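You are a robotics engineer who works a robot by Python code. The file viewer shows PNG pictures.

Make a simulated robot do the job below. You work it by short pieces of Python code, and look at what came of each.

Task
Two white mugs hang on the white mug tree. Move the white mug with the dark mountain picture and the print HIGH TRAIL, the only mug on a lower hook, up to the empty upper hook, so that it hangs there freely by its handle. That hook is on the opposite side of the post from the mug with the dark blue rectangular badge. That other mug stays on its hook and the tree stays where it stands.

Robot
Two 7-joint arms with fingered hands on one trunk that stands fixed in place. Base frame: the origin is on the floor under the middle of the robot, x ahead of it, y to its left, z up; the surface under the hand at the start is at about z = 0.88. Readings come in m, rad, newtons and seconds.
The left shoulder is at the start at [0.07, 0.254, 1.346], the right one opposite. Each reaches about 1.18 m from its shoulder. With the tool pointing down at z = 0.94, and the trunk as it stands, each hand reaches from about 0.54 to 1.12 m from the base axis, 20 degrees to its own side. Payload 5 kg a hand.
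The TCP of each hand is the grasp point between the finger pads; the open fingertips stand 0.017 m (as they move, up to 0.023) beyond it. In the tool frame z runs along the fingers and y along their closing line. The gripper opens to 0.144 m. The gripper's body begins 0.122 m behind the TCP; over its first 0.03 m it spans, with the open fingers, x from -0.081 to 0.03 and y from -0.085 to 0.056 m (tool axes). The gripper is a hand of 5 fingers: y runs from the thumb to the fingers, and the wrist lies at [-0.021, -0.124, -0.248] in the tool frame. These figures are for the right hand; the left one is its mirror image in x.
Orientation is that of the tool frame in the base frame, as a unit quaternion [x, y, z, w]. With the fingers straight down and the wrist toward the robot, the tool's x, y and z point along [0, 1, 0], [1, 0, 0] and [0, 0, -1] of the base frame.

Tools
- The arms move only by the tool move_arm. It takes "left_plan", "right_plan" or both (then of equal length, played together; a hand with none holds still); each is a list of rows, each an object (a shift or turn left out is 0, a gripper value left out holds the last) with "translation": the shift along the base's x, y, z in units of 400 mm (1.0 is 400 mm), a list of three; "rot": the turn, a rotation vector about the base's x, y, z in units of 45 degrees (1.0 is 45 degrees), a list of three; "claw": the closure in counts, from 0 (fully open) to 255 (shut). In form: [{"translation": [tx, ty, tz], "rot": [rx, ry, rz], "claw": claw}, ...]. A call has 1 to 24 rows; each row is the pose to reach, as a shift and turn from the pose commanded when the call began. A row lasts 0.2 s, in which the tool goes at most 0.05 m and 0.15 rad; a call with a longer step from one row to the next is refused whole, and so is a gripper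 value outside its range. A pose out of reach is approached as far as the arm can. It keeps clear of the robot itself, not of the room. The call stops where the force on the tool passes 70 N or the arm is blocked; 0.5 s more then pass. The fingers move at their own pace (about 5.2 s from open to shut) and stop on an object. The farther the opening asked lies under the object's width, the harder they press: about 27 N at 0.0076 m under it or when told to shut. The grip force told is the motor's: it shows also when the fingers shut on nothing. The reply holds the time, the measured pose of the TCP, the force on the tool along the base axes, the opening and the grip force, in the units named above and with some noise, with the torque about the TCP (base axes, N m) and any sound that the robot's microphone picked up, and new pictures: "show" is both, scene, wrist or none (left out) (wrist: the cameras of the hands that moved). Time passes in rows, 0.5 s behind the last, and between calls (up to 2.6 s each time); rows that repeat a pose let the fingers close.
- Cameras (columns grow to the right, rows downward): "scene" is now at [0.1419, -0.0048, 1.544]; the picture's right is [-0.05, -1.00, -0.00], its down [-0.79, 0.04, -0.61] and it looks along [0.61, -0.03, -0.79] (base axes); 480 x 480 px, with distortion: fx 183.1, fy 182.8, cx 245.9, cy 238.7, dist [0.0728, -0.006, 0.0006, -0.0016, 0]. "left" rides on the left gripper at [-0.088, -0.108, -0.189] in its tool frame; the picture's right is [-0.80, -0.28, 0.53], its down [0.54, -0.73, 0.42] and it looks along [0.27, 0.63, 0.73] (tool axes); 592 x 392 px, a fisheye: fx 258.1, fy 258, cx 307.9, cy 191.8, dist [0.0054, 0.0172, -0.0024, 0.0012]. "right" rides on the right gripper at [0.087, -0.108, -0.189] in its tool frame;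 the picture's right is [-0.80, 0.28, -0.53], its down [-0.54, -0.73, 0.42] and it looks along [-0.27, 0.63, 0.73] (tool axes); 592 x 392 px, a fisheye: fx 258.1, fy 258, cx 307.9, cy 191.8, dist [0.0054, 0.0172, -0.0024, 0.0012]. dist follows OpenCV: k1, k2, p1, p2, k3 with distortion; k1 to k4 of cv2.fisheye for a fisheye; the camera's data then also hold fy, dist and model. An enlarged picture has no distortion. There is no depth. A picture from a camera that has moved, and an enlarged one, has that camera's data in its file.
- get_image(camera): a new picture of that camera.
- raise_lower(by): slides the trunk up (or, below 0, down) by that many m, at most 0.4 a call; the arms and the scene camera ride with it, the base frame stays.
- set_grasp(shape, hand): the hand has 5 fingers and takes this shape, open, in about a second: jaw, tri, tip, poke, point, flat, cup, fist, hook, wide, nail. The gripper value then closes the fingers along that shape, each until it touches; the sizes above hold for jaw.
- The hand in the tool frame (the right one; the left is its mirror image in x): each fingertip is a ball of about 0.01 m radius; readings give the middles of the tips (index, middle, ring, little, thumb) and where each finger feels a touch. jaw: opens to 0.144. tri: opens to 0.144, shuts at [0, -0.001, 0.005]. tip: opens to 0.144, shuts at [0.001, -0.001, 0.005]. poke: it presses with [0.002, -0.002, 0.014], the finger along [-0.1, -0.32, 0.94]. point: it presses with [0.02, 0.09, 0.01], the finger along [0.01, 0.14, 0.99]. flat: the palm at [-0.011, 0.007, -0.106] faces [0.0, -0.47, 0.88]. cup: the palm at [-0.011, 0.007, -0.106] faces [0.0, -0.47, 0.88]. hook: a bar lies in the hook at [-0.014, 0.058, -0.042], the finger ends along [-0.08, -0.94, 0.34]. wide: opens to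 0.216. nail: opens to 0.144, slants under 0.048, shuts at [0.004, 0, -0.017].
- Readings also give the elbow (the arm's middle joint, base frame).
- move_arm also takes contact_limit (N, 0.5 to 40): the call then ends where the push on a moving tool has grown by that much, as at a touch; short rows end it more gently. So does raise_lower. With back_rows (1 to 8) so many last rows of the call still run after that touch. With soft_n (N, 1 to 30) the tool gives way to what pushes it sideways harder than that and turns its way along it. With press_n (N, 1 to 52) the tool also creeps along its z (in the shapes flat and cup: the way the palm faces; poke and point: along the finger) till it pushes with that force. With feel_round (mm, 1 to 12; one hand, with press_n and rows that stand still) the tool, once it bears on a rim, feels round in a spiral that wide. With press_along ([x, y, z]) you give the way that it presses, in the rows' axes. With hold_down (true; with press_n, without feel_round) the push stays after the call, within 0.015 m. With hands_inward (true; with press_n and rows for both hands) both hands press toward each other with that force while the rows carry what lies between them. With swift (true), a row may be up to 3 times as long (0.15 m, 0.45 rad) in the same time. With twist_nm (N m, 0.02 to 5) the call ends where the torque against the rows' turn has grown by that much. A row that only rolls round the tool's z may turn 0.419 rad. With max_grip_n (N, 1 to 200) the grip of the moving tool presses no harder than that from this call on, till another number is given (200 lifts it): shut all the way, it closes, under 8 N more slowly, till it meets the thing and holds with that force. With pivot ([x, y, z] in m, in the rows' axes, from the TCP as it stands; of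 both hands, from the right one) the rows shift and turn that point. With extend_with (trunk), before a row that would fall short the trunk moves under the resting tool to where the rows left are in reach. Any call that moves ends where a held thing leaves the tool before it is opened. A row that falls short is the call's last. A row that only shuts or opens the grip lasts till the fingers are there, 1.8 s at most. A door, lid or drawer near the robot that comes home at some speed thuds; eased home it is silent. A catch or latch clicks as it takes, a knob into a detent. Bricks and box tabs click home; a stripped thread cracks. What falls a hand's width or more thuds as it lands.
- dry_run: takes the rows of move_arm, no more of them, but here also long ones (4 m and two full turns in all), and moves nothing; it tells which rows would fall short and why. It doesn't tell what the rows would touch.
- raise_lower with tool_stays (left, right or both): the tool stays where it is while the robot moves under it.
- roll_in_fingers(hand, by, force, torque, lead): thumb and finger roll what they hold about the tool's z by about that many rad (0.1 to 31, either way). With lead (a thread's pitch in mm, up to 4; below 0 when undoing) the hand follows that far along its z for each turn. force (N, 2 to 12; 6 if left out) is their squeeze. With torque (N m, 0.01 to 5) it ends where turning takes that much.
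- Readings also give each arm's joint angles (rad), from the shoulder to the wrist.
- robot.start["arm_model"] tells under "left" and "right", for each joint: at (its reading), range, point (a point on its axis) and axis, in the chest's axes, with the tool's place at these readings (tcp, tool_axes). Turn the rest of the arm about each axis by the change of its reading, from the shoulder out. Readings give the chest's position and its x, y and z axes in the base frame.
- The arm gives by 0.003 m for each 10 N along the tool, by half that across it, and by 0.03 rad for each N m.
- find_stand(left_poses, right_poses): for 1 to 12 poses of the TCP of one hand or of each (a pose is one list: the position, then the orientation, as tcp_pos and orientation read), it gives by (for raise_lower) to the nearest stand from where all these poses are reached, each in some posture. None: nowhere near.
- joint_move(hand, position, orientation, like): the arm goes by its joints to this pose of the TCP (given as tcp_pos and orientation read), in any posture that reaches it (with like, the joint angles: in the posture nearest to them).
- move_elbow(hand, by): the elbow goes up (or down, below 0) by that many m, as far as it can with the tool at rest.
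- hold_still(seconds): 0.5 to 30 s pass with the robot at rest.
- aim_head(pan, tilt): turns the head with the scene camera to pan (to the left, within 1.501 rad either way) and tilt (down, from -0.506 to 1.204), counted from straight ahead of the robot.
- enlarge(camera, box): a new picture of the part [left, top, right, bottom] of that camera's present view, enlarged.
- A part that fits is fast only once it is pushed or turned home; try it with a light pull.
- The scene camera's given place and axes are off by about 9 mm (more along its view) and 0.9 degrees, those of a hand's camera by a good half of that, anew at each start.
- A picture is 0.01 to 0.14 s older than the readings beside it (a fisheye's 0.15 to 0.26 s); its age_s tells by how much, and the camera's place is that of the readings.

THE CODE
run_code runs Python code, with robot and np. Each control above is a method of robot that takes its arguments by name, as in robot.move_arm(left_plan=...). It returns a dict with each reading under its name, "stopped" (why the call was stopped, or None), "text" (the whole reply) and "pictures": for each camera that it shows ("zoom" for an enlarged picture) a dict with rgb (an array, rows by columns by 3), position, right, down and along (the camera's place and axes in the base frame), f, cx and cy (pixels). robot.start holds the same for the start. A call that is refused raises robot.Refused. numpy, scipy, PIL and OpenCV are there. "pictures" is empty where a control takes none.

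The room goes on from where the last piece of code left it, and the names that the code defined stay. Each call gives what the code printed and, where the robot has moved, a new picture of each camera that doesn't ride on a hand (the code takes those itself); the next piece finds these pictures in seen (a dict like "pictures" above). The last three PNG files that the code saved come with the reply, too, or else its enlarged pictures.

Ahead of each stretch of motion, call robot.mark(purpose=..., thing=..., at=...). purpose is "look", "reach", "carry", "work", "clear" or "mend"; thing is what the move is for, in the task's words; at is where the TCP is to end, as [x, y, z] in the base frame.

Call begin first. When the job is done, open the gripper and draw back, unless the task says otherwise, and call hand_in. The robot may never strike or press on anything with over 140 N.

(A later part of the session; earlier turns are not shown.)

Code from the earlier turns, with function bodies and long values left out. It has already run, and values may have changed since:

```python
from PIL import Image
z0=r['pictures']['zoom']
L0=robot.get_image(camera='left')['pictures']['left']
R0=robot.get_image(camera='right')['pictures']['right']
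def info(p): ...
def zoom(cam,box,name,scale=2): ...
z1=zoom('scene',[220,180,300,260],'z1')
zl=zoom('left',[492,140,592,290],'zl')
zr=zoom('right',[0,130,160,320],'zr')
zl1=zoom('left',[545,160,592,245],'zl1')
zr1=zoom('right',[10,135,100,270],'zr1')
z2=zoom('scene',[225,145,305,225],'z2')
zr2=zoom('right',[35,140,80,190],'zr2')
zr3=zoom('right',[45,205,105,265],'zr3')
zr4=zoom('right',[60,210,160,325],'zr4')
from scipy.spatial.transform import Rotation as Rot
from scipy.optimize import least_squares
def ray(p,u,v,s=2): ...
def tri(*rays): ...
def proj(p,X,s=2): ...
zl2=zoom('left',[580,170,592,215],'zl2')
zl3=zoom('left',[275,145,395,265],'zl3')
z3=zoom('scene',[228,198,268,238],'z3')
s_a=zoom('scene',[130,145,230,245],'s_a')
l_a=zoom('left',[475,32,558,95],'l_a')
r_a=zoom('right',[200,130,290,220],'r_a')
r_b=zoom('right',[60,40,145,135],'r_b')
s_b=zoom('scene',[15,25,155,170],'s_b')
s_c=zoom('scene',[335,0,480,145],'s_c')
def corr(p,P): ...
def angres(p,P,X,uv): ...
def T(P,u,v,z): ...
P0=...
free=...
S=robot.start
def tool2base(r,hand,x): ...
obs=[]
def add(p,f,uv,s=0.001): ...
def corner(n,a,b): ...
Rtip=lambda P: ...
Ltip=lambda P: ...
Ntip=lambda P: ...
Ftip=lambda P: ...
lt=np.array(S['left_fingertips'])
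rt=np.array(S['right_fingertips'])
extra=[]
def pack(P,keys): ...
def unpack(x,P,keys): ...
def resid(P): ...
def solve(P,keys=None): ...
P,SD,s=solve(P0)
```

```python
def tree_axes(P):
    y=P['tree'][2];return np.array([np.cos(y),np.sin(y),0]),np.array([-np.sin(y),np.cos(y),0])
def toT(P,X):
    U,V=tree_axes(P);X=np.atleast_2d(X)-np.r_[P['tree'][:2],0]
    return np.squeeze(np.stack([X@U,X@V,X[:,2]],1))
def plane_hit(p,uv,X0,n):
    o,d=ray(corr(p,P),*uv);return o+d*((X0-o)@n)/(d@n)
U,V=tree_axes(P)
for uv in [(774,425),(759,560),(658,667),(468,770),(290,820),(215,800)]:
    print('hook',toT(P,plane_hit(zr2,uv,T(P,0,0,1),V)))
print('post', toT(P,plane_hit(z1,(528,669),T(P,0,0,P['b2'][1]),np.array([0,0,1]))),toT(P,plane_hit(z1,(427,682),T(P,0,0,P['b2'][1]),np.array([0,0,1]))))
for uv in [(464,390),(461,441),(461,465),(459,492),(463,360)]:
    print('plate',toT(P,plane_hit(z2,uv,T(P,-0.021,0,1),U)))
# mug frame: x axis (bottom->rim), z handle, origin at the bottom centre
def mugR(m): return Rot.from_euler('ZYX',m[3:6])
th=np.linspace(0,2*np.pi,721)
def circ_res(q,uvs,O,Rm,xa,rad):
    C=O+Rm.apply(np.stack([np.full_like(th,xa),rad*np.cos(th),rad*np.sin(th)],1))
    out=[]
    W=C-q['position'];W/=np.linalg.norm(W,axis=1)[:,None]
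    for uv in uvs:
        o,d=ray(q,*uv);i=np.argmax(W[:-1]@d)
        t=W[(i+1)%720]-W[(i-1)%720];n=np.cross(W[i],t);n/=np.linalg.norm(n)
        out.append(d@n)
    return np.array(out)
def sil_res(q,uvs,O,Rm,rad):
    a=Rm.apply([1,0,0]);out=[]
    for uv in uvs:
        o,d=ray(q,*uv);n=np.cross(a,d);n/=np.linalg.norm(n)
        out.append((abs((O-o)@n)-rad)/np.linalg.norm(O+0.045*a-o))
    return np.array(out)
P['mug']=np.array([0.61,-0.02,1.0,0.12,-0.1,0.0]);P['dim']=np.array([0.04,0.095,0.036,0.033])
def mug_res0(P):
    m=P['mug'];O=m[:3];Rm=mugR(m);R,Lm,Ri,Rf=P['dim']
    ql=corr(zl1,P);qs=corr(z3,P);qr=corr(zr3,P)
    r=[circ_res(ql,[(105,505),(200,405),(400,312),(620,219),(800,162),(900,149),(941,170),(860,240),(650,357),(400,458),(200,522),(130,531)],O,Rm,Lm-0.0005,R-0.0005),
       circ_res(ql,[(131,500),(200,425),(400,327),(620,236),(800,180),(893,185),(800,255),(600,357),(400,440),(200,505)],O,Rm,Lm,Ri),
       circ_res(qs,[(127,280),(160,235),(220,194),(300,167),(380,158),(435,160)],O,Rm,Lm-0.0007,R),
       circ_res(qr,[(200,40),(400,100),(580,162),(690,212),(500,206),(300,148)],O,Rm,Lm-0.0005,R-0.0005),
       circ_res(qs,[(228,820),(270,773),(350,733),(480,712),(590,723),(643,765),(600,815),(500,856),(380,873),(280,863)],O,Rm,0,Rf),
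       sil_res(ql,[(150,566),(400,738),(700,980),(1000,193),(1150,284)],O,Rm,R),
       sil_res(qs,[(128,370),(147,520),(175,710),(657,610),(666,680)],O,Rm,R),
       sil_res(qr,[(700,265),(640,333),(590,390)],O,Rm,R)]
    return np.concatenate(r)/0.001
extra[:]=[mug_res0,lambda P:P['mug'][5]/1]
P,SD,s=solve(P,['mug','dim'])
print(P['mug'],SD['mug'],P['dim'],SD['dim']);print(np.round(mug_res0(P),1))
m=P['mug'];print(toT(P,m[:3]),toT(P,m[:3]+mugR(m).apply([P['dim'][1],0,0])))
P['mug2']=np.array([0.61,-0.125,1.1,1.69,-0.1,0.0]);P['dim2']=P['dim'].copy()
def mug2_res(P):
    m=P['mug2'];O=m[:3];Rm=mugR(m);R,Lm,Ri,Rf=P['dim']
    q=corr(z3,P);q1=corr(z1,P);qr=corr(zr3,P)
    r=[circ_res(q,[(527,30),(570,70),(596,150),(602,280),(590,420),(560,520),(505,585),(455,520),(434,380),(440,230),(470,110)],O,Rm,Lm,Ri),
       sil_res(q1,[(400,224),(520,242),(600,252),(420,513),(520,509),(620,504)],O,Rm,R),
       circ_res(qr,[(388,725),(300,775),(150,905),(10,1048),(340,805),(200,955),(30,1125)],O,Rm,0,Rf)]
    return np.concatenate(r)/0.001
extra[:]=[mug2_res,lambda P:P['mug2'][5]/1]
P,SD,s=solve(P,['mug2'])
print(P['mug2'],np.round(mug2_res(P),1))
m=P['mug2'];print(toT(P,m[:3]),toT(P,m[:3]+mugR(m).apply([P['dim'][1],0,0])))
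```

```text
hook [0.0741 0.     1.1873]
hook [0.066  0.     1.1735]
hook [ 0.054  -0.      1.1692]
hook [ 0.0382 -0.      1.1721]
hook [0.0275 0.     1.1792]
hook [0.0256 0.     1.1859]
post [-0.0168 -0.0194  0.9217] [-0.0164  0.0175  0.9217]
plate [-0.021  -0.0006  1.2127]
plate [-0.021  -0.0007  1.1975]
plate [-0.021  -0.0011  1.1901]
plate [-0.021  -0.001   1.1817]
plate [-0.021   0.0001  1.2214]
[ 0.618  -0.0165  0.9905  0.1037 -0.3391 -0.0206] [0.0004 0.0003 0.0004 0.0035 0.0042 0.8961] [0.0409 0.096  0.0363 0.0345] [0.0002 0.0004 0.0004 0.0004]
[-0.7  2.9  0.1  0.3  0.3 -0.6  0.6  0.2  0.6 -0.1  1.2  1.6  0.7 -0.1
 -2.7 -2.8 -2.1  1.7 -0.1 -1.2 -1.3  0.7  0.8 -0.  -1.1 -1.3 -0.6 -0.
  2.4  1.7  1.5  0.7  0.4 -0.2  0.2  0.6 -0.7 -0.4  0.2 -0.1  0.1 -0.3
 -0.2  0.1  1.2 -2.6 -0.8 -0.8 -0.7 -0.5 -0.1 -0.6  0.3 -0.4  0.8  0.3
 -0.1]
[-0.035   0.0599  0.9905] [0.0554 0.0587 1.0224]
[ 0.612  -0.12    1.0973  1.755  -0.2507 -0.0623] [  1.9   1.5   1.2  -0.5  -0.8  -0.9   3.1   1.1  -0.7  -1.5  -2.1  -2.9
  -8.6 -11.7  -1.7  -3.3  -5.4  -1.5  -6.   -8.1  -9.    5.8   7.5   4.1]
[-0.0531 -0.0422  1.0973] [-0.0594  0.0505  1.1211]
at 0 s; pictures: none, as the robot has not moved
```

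```python
def mug2_res(P):
    m=P['mug2'];O=m[:3];Rm=mugR(m);R,Lm,Ri,Rf=P['dim2']
    q=corr(z3,P);q1=corr(z1,P);qr=corr(zr3,P)
    r=[circ_res(q,[(527,30),(570,70),(596,150),(602,280),(590,420),(560,520),(505,585),(455,520),(434,380),(440,230),(470,110)],O,Rm,Lm,Ri),
       sil_res(q1,[(400,224),(520,242),(600,252),(420,513),(520,509),(620,504)],O,Rm,R),
       circ_res(qr,[(388,725),(300,775),(150,905),(10,1048),(340,805),(200,955),(30,1125)],O,Rm,0,Rf)]
    return np.concatenate(r)/0.001
extra[:]=[mug2_res,lambda P:P['mug2'][5]/1]
P,SD,s=solve(P,['mug2','dim2']);m=P['mug2'];print(P['dim2'],toT(P,m[:3]),toT(P,m[:3]+mugR(m).apply([P['dim2'][1],0,0])),np.round(mug2_res(P),1))
AM={k:np.array(v) for k,v in S['arm_model']['left'].items()}
def H(R=None,t=(0,0,0)):
    M=np.eye(4)
    if R is not None: M[:3,:3]=R.as_matrix() if hasattr(R,'as_matrix') else R
    M[:3,3]=t;return M
def Habout(rv,pt):
    R=Rot.from_rotvec(rv);return H(R,np.array(pt)-R.apply(pt))
def fk(q,chest=None):
    C=H(np.array(S['chest axes']).T,S['chest position'] if chest is None else chest)
    M=C.copy();pts=[]
    for i in range(7):
        pts.append((M@np.r_[AM['point'][i],1])[:3])
        M=M@Habout(AM['axis'][i]*(q[i]-AM['at'][i]),AM['point'][i])
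    return M@H(Rot.from_matrix(AM['tool_axes'].T),AM['tcp']),np.array(pts)
def ik(Tg,q0,chest=None,w=0.01):
    lo,hi=AM['range'].T
    def f(q):
        M,_=fk(q,chest)
        return np.r_[(M[:3,3]-Tg[:3,3])*3,Rot.from_matrix(M[:3,:3]@Tg[:3,:3].T).as_rotvec(),w*(q-q0),w*((2*q-lo-hi)/(hi-lo))**5]
    s=least_squares(f,np.clip(q0,lo+1e-3,hi-1e-3),bounds=(lo,hi))
    return s.x,np.linalg.norm(s.fun[:3])/3,np.linalg.norm(s.fun[3:6])
def graspH(pitch,Lm=0.096,xo=0.013,zo=0.026):
    a=np.radians(pitch)
    y=np.array([1.,0,0]);z=np.array([0,-np.cos(a),-np.sin(a)]);x=np.cross(y,z)
    return H(np.stack([x,y,z],1),y*Lm/2-xo*x-zo*z)
def pose(M): return list(M[:3,3])+list(Rot.from_matrix(M[:3,:3]).as_quat())
m=P['mug'].copy();m[5]=0
M0=H(mugR(m),m[:3])
def Sym(P): return H(None,(0,0,P['hook'][2]-P['hook'][1]))@Habout([0,0,-np.pi/2],T(P,0,0,0))
print(fk(np.array(S['left_joint angles']))[0])
for pitch in [35,45,55]:
    G=M0@graspH(pitch)
    Gpre=G@H(None,(0,0,-0.08))
    Gout=H(None,V*0.03+[0,0,0.035])@Habout(U*np.radians(30),T(P,0,0.054,1.06))@G
    seq=[Gpre,G,Gout,Habout([0,0,-np.pi/4],T(P,0,0,0))@H(None,(0,0.03,0.08))@Gout,Sym(P)@Gout,Sym(P)@G,Sym(P)@G@H(None,(0,0,-0.04))]
    q=np.array(S['left_joint angles'])
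    print('pitch',pitch)
    for M in seq:
        q,e1,e2=ik(M,q);pts=fk(q)[1]
        print(M[:3,3],np.round(q,2),round(e1,4),round(e2,3),'elbow',pts[3].round(2),'wrist',pts[5].round(2))
    print(robot.find_stand(left_poses=[pose(M) for M in seq])['text'])
```

```text
[0.0375 0.088  0.0379 0.0269] [-0.0521 -0.0354  1.0938] [-0.0547  0.0496  1.1163] [ 0.4 -0.5  0.1 -0.5 -0.1 -0.4  0.7 -0.2 -0.4 -0.1 -0.6  4.  -0.1 -2.1
  3.  -0.1 -3.8 -0.2  0.4  0.2  0.1  0.6  1.3 -0.8]
[[-0.0019  1.      0.0044  0.7421]
 [ 1.      0.0019 -0.0002  0.3497]
 [-0.0002  0.0044 -1.      1.2707]
 [ 0.      0.      0.      1.    ]]
pitch 35
[0.6312 0.0647 1.0738] [ 0.02  0.1  -0.03  2.31  0.71 -1.09  0.5 ] 0.0001 0.0 elbow [0.11 0.3  0.88] wrist [0.45 0.26 1.15]
[0.6532 0.0011 1.0306] [ 0.01  0.05 -0.17  2.2   0.58 -0.96  0.5 ] 0.0 0.0 elbow [0.11 0.27 0.88] wrist [0.47 0.2  1.11]
[0.6483 0.043  1.0791] [ 0.32  0.18 -0.32  2.32  0.31 -1.53  0.58] 0.0 0.0 elbow [0.25 0.33 0.92] wrist [0.48 0.17 1.25]
[0.7541 0.0387 1.1591] [ 0.77  0.19 -0.2   1.68  1.15 -1.61 -0.11] 0.0 0.0 elbow [0.42 0.34 1.04] wrist [0.72 0.25 1.33]
[ 0.7746 -0.0603  1.1815] [ 1.21  0.02 -0.48  0.86  1.57 -1.85 -0.78] 0.0001 0.0 elbow [0.52 0.25 1.21] wrist [0.91 0.11 1.36]
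[ 0.7328 -0.0652  1.1329] [ 1.18  0.   -0.62  0.58  1.93 -1.9  -0.63] 0.0001 0.0 elbow [0.51 0.23 1.2 ] wrist [0.93 0.12 1.21]
[ 0.7646 -0.0543  1.1546] [ 1.38 -0.08 -0.71  0.18  1.97 -1.97 -0.82] 0.0042 0.009 elbow [0.53 0.19 1.28] wrist [0.96 0.13 1.23]
by: None
pitch 45
[0.6284 0.0507 1.0858] [ 0.1   0.18 -0.18  2.38  0.45 -1.21  0.68] 0.0001 0.0 elbow [0.15 0.33 0.89] wrist [0.44 0.22 1.2 ]
[ 0.653  -0.0036  1.0325] [ 0.08  0.12 -0.29  2.25  0.33 -1.06  0.67] 0.0 0.0 elbow [0.14 0.3  0.88] wrist [0.46 0.17 1.14]
[0.6481 0.0379 1.0785] [ 0.41  0.2  -0.46  2.32  0.14 -1.65  0.61] 0.0001 0.0 elbow [0.28 0.33 0.93] wrist [0.47 0.13 1.27]
[0.7504 0.0353 1.1585] [ 0.76  0.22 -0.26  1.79  1.03 -1.58 -0.1 ] 0.0 0.0 elbow [0.41 0.35 1.04] wrist [0.69 0.23 1.35]
[ 0.7696 -0.0602  1.1808] [ 1.13  0.07 -0.47  1.11  1.5  -1.77 -0.76] 0.0001 0.0 elbow [0.51 0.27 1.17] wrist [0.86 0.12 1.37]
[ 0.7281 -0.065   1.1348] [ 1.1   0.08 -0.59  0.87  1.85 -1.79 -0.58] 0.0 0.0 elbow [0.5  0.27 1.16] wrist [0.9  0.12 1.24]
[ 0.7552 -0.0528  1.1615] [ 1.22  0.09 -0.71  0.71  1.97 -1.79 -0.65] 0.0 0.0 elbow [0.52 0.27 1.21] wrist [0.93 0.14 1.27]
by: None
pitch 55
[0.6267 0.0349 1.0954] [ 0.24  0.25 -0.37  2.42  0.23 -1.37  0.84] 0.0001 0.0 elbow [0.21 0.36 0.91] wrist [0.43 0.18 1.23]
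[ 0.6531 -0.0085  1.0336] [ 0.19  0.21 -0.46  2.28  0.12 -1.21  0.85] 0.0 0.0 elbow [0.19 0.34 0.9 ] wrist [0.46 0.13 1.17]
[0.6482 0.0331 1.077 ] [ 0.51  0.23 -0.62  2.3   0.01 -1.77  0.65] 0.0001 0.0 elbow [0.32 0.34 0.96] wrist [0.46 0.08 1.28]
[0.7471 0.0318 1.157 ] [ 0.76  0.27 -0.35  1.89  0.91 -1.54 -0.07] 0.0 0.0 elbow [0.41 0.37 1.04] wrist [0.65 0.2  1.36]
[ 0.7648 -0.0603  1.1793] [ 1.06  0.12 -0.47  1.31  1.43 -1.68 -0.76] 0.0 0.0 elbow [0.49 0.29 1.14] wrist [0.81 0.13 1.38]
[ 0.7231 -0.0652  1.1359] [ 1.04  0.13 -0.56  1.09  1.75 -1.7  -0.56] 0.0 0.0 elbow [0.49 0.29 1.14] wrist [0.86 0.13 1.27]
[ 0.7448 -0.052   1.1668] [ 1.14  0.16 -0.65  1.    1.86 -1.69 -0.59] 0.0 0.0 elbow [0.5  0.31 1.18] wrist [0.89 0.14 1.31]
by: 0.0
at 0 s; pictures: scene
```

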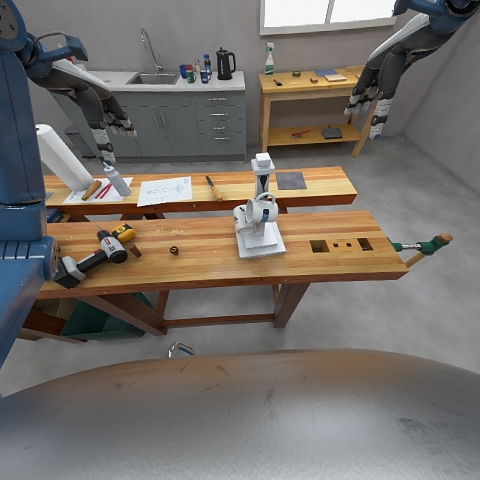

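```python
CMD=H(Rot.from_quat([0.70711,0.70711,0,0]),S['left_tcp_pos'])
def rows(Ms,base,claws=None):
    out=[]
    for i,M in enumerate(Ms):
        r={'translation':((M[:3,3]-base[:3,3])/0.4).tolist(),'rot':(Rot.from_matrix(M[:3,:3]@base[:3,:3].T).as_rotvec()/(np.pi/4)).tolist()}
        if claws is not None: r['claw']=int(round(claws[i] if np.ndim(claws) else claws))
        out.append(r)
    return out
for pitch in [42,46,50,55]:
    G=M0@graspH(pitch)
    Gpre=G@H(None,(0,0,-0.08))
    Gout=H(None,V*0.03+[0,0,0.035])@Habout(U*np.radians(30),T(P,0,0.054,1.06))@G
    seq=[Gpre,G,Gout,Habout([0,0,-np.pi/4],T(P,0,0,0))@H(None,(0,0.03,0.08))@Gout,Sym(P)@Gout,Sym(P)@G,Sym(P)@G@H(None,(0,0,-0.04)),H(None,(-0.03,0.12,0.05))@Sym(P)@G@H(None,(0,0,-0.06))]
    r=robot.dry_run(left_plan=rows(seq,CMD))
    print(pitch,r['text'],[robot.find_stand(left_poses=[pose(M)])['text'] for M in seq])
```

```text
42 every row is in reach
left fingertips at the last pose, as now bent (base frame): [[0.739, -0.004, 1.253], [0.756, -0.01, 1.235], [0.776, -0.013, 1.223], [0.809, -0.006, 1.223], [0.731, 0.149, 1.193]] ['by: 0.0', 'by: 0.0', 'by: 0.0', 'by: 0.0', 'by: 0.0', 'by: 0.0', 'by: None', 'by: 0.0']
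46 every row is in reach
left fingertips at the last pose, as now bent (base frame): [[0.734, -0.003, 1.255], [0.752, -0.009, 1.239], [0.773, -0.011, 1.228], [0.806, -0.004, 1.23], [0.726, 0.15, 1.196]] ['by: 0.0', 'by: 0.0', 'by: 0.0', 'by: 0.0', 'by: 0.0', 'by: 0.0', 'by: None', 'by: 0.0']
50 every row is in reach
left fingertips at the last pose, as now bent (base frame): [[0.729, -0.003, 1.258], [0.748, -0.008, 1.242], [0.769, -0.01, 1.233], [0.802, -0.002, 1.237], [0.721, 0.15, 1.199]] ['by: 0.0', 'by: 0.0', 'by: 0.0', 'by: 0.0', 'by: 0.0', 'by: 0.0', 'by: 0.0', 'by: 0.0']
55 every row is in reach
left fingertips at the last pose, as now bent (base frame): [[0.722, -0.003, 1.261], [0.742, -0.007, 1.247], [0.765, -0.008, 1.239], [0.797, 0.001, 1.246], [0.714, 0.151, 1.203]] ['by: 0.0', 'by: 0.0', 'by: 0.0', 'by: 0.0', 'by: 0.0', 'by: 0.0', 'by: 0.0', 'by: 0.0']
at 0 s; pictures: scene
```

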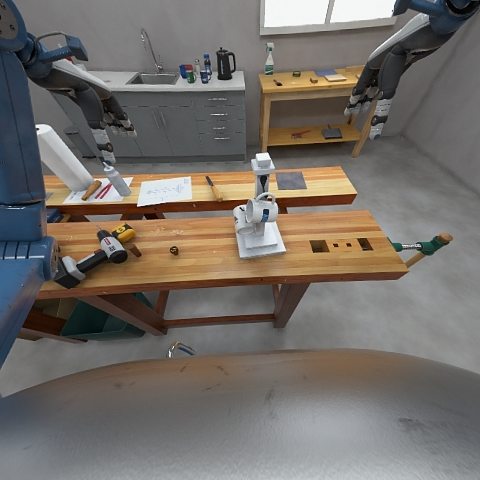

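```python
from scipy.interpolate import CubicSpline
from scipy.spatial.transform import RotationSpline, Slerp
def path(keys,n,ease=True):
    ps=np.array([k[:3,3] for k in keys]);Rs=Rot.from_matrix([k[:3,:3] for k in keys])
    d=[max(np.linalg.norm(ps[i+1]-ps[i]),(Rs[i+1]*Rs[i].inv()).magnitude()/3,1e-4) for i in range(len(keys)-1)]
    t=np.r_[0,np.cumsum(d)];t/=t[-1]
    x=np.arange(1,n+1)/n
    if ease: x=0.35*x+0.65*(3*x**2-2*x**3)
    x=np.clip(x,0,1)
    cs=CubicSpline(t,ps,bc_type='natural');rs=CubicSpline(t,(Rs*Rs[0].inv()).as_rotvec(),bc_type='natural')
    return [H(Rot.from_rotvec(rs(a))*Rs[0],cs(a)) for a in x]
def steps(Ms,base):
    A=[base]+list(Ms)
    return max(np.linalg.norm(A[i+1][:3,3]-A[i][:3,3]) for i in range(len(Ms))),max(Rot.from_matrix(A[i+1][:3,:3]@A[i][:3,:3].T).magnitude() for i in range(len(Ms)))
LOG=[]
def meas(r): return H(Rot.from_quat(r['left_orientation']),r['left_tcp_pos'])
def go(Ms,claws=None,**kw):
    global CMD
    r=robot.move_arm(left_plan=rows(Ms,CMD,claws),**kw)
    if r['stopped'] is None: CMD=Ms[-1].copy()
    else: CMD=meas(r)
    LOG.append(r)
    print('\n'.join(l for l in r['text'].split('\n') if not l.startswith('right_')))
    Mm=meas(r);print('stopped',r['stopped'],'err',Mm[:3,3]-Ms[-1][:3,3],Rot.from_matrix(Mm[:3,:3]@Ms[-1][:3,:3].T).as_rotvec())
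    return r
def zoomat(cam,X,half,name,scale=2):
    p=robot.get_image(camera=cam)['pictures'][cam];p['cam']=cam
    u,v=proj(corr(p,P),X,1)[0];h,w=p['rgb'].shape[:2]
    box=[int(max(0,u-half)),int(max(0,v-half)),int(min(w,u+half)),int(min(h,v+half))]
    r=robot.enlarge(camera=cam,box=box);q=r['pictures']['zoom'];q['cam']=cam
    im=Image.fromarray(q['rgb']);im.resize((im.width*scale,im.height*scale),Image.LANCZOS).save(name+'.png')
    print(name,box,r['text']);return q
def full(cam,name):
    p=robot.get_image(camera=cam)['pictures'][cam];p['cam']=cam
    im=Image.fromarray(p['rgb']);im.resize((im.width*2,im.height*2),Image.LANCZOS).save(name+'.png');return p
PITCH=47
G=M0@graspH(PITCH)
Gpre=H(None,V*0.035)@G@H(None,(0,0,-0.085))
Ms=path([CMD,Gpre],12);print(Gpre[:3,3],steps(Ms,CMD))
print(robot.dry_run(left_plan=rows(Ms,CMD))['text'])
robot.mark(purpose='reach',thing='white mug with the print HIGH TRAIL',at=G[:3,3].tolist())
r1=go(Ms,np.linspace(3,32,12))
L1=full('left','L1')
a1=zoomat('left',T(P,0.005,0.058,1.025),62,'a1')
a2=zoomat('scene',CMD[:3,3]+[-0.02,0,0],45,'a2')
```

```text
[0.6223 0.0857 1.0914] (np.float64(0.03744611619143488), 0.08885717352266063)
every row is in reach
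left fingertips at the last pose, as now bent (base frame): [[0.697, 0.083, 1.121], [0.702, 0.101, 1.105], [0.704, 0.122, 1.094], [0.697, 0.155, 1.097], [0.544, 0.075, 1.062]]
time: 3.6
left_tcp_pos: [0.6196, 0.0857, 1.0928]
left_orientation: [0.659, 0.64, -0.126, 0.374]
left_wrist_force: [-0.6, 0.4, 0.3]
left_wrist_torque: [0.03, -0.05, 0.04]
left_finger_gap: 0.1254
left_grip_force: 0.1
left_shape: jaw
left_fingertips: [[-0.0076, 0.072, 0.004], [0.0157, 0.0729, 0.0047], [0.0389, 0.0738, 0.0001], [0.0599, 0.0722, -0.0222], [-0.0005, -0.0734, 0.005]]
left_joint angles: [0.136, 0.48, -0.251, 2.438, 0.471, -1.122, 0.941]
left_elbow: [0.1589, 0.4578, 0.9349]
left joints allow a turn about the tool's z of: [0.873, -0.873]
trunk travel left (down, up): [-0.443, 0.497]
chest position: [0.0063, -0.0013, 1.3454]
chest axes: [[1.0, 0.0, -0.0046], [0.0, 1.0, 0.0009], [0.0046, -0.0009, 1.0]]
head pan, tilt: [-0.051, 0.909]
stopped None err [-0.0027 -0.      0.0014] [-0.0023  0.0007  0.001 ]
a1 [314, 194, 438, 318] 3.97 times; it has an f, cx and cy of its own
a2 [170, 172, 260, 262] 5.36 times; it has an f, cx and cy of its own
at 4 s; pictures: scene, L1.png, a1.png, a2.png
```

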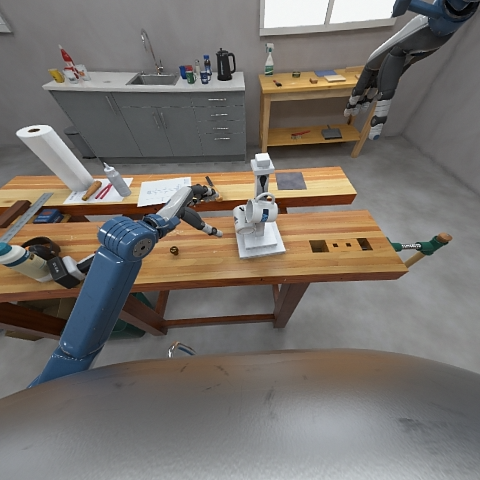

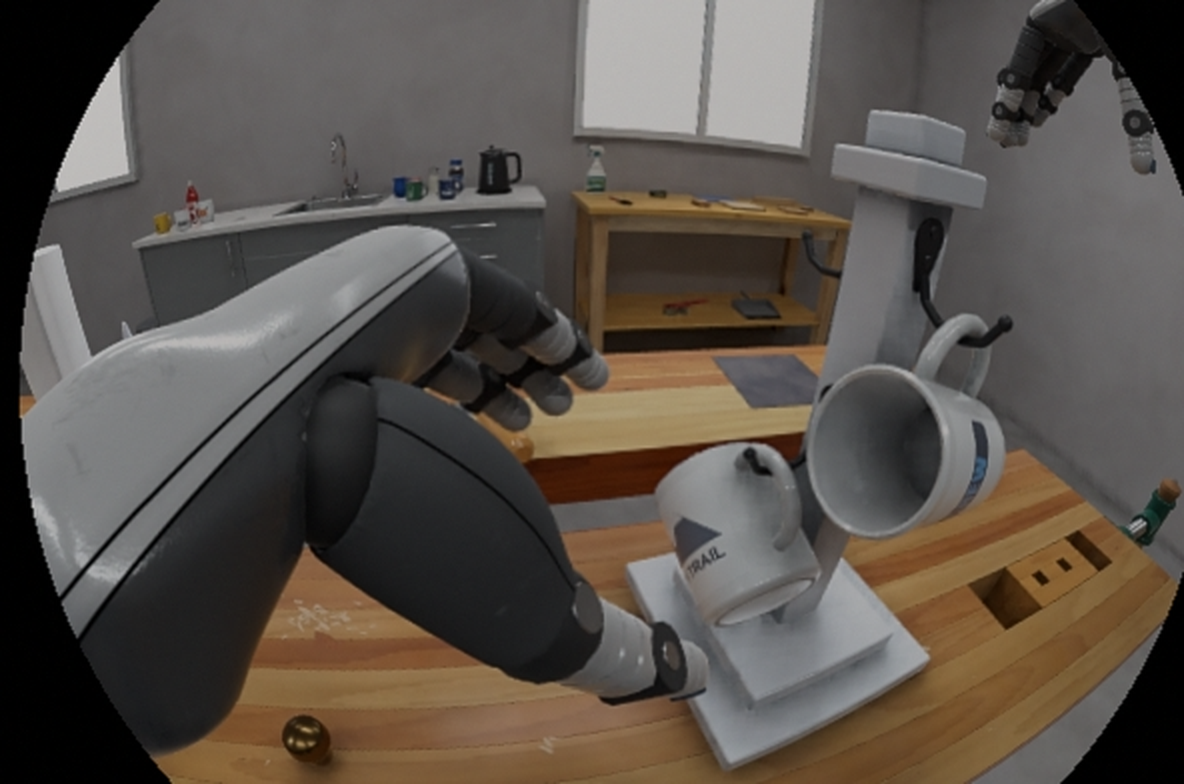

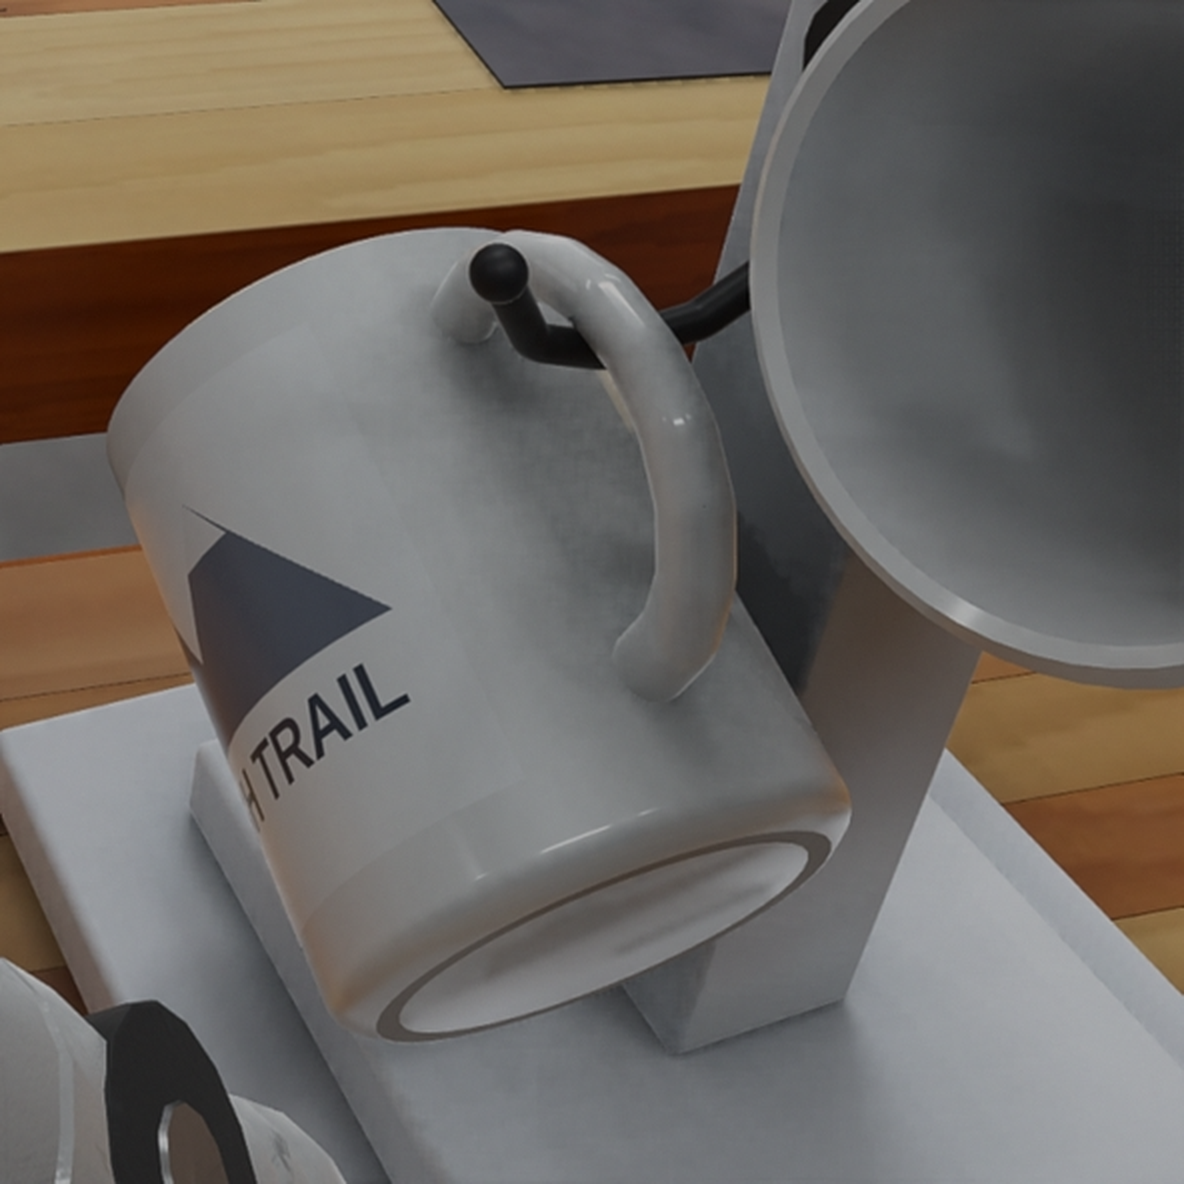

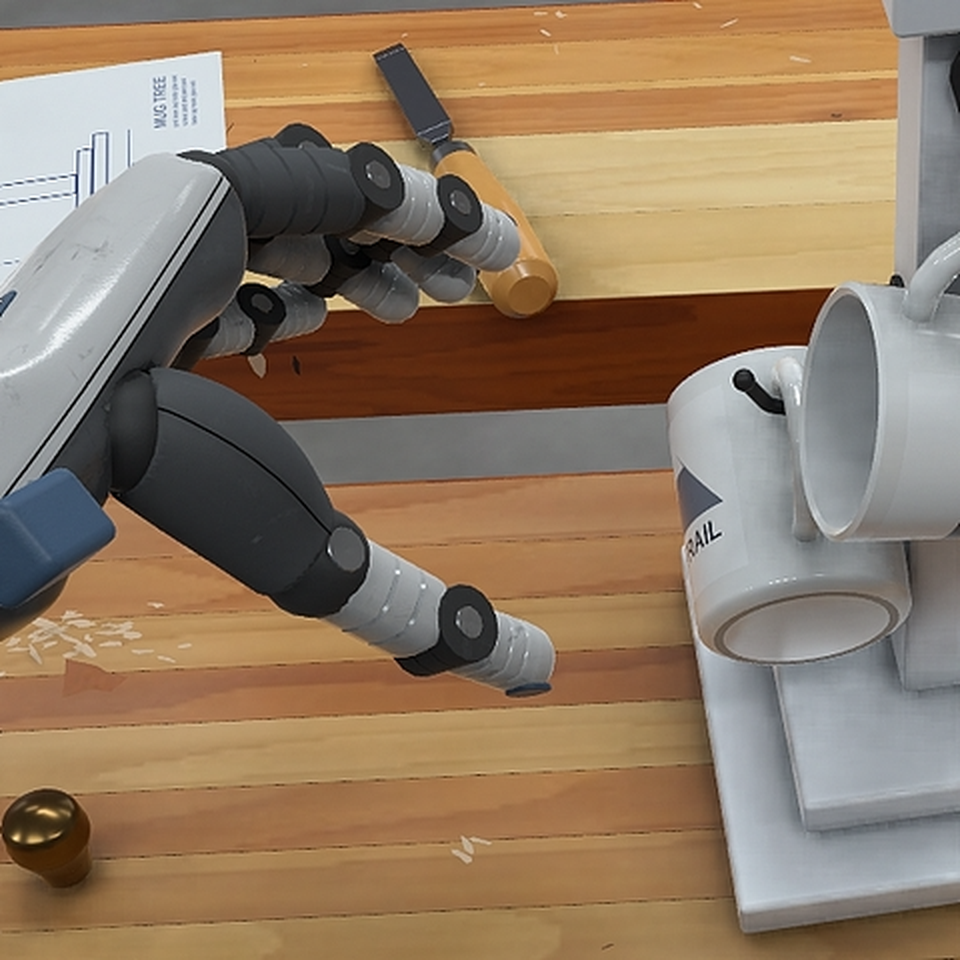

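```python
a3=zoomat('left',T(P,-0.005,0,1.2),64,'a3')
a4=zoomat('left',T(P,-0.02,0.02,0.91),85,'a4')
a5=zoomat('left',T(P,0.0,0.058,1.06),30,'a5')
print(proj(corr(a1,P),Ltip(P)),proj(corr(a3,P),[Ftip(P),Ntip(P)]))
```

```text
a3 [388, 56, 516, 184] 2.73 times; it has an f, cx and cy of its own
a4 [303, 230, 473, 392] 2.26 times; it has an f, cx and cy of its own
a5 [354, 207, 414, 267] 8.56 times; it has an f, cx and cy of its own
[[516.3155 232.2121]] [[120.1629 693.3483]
 [865.6132 905.4508]]
at 4 s; pictures: a3.png, a4.png, a5.png
```

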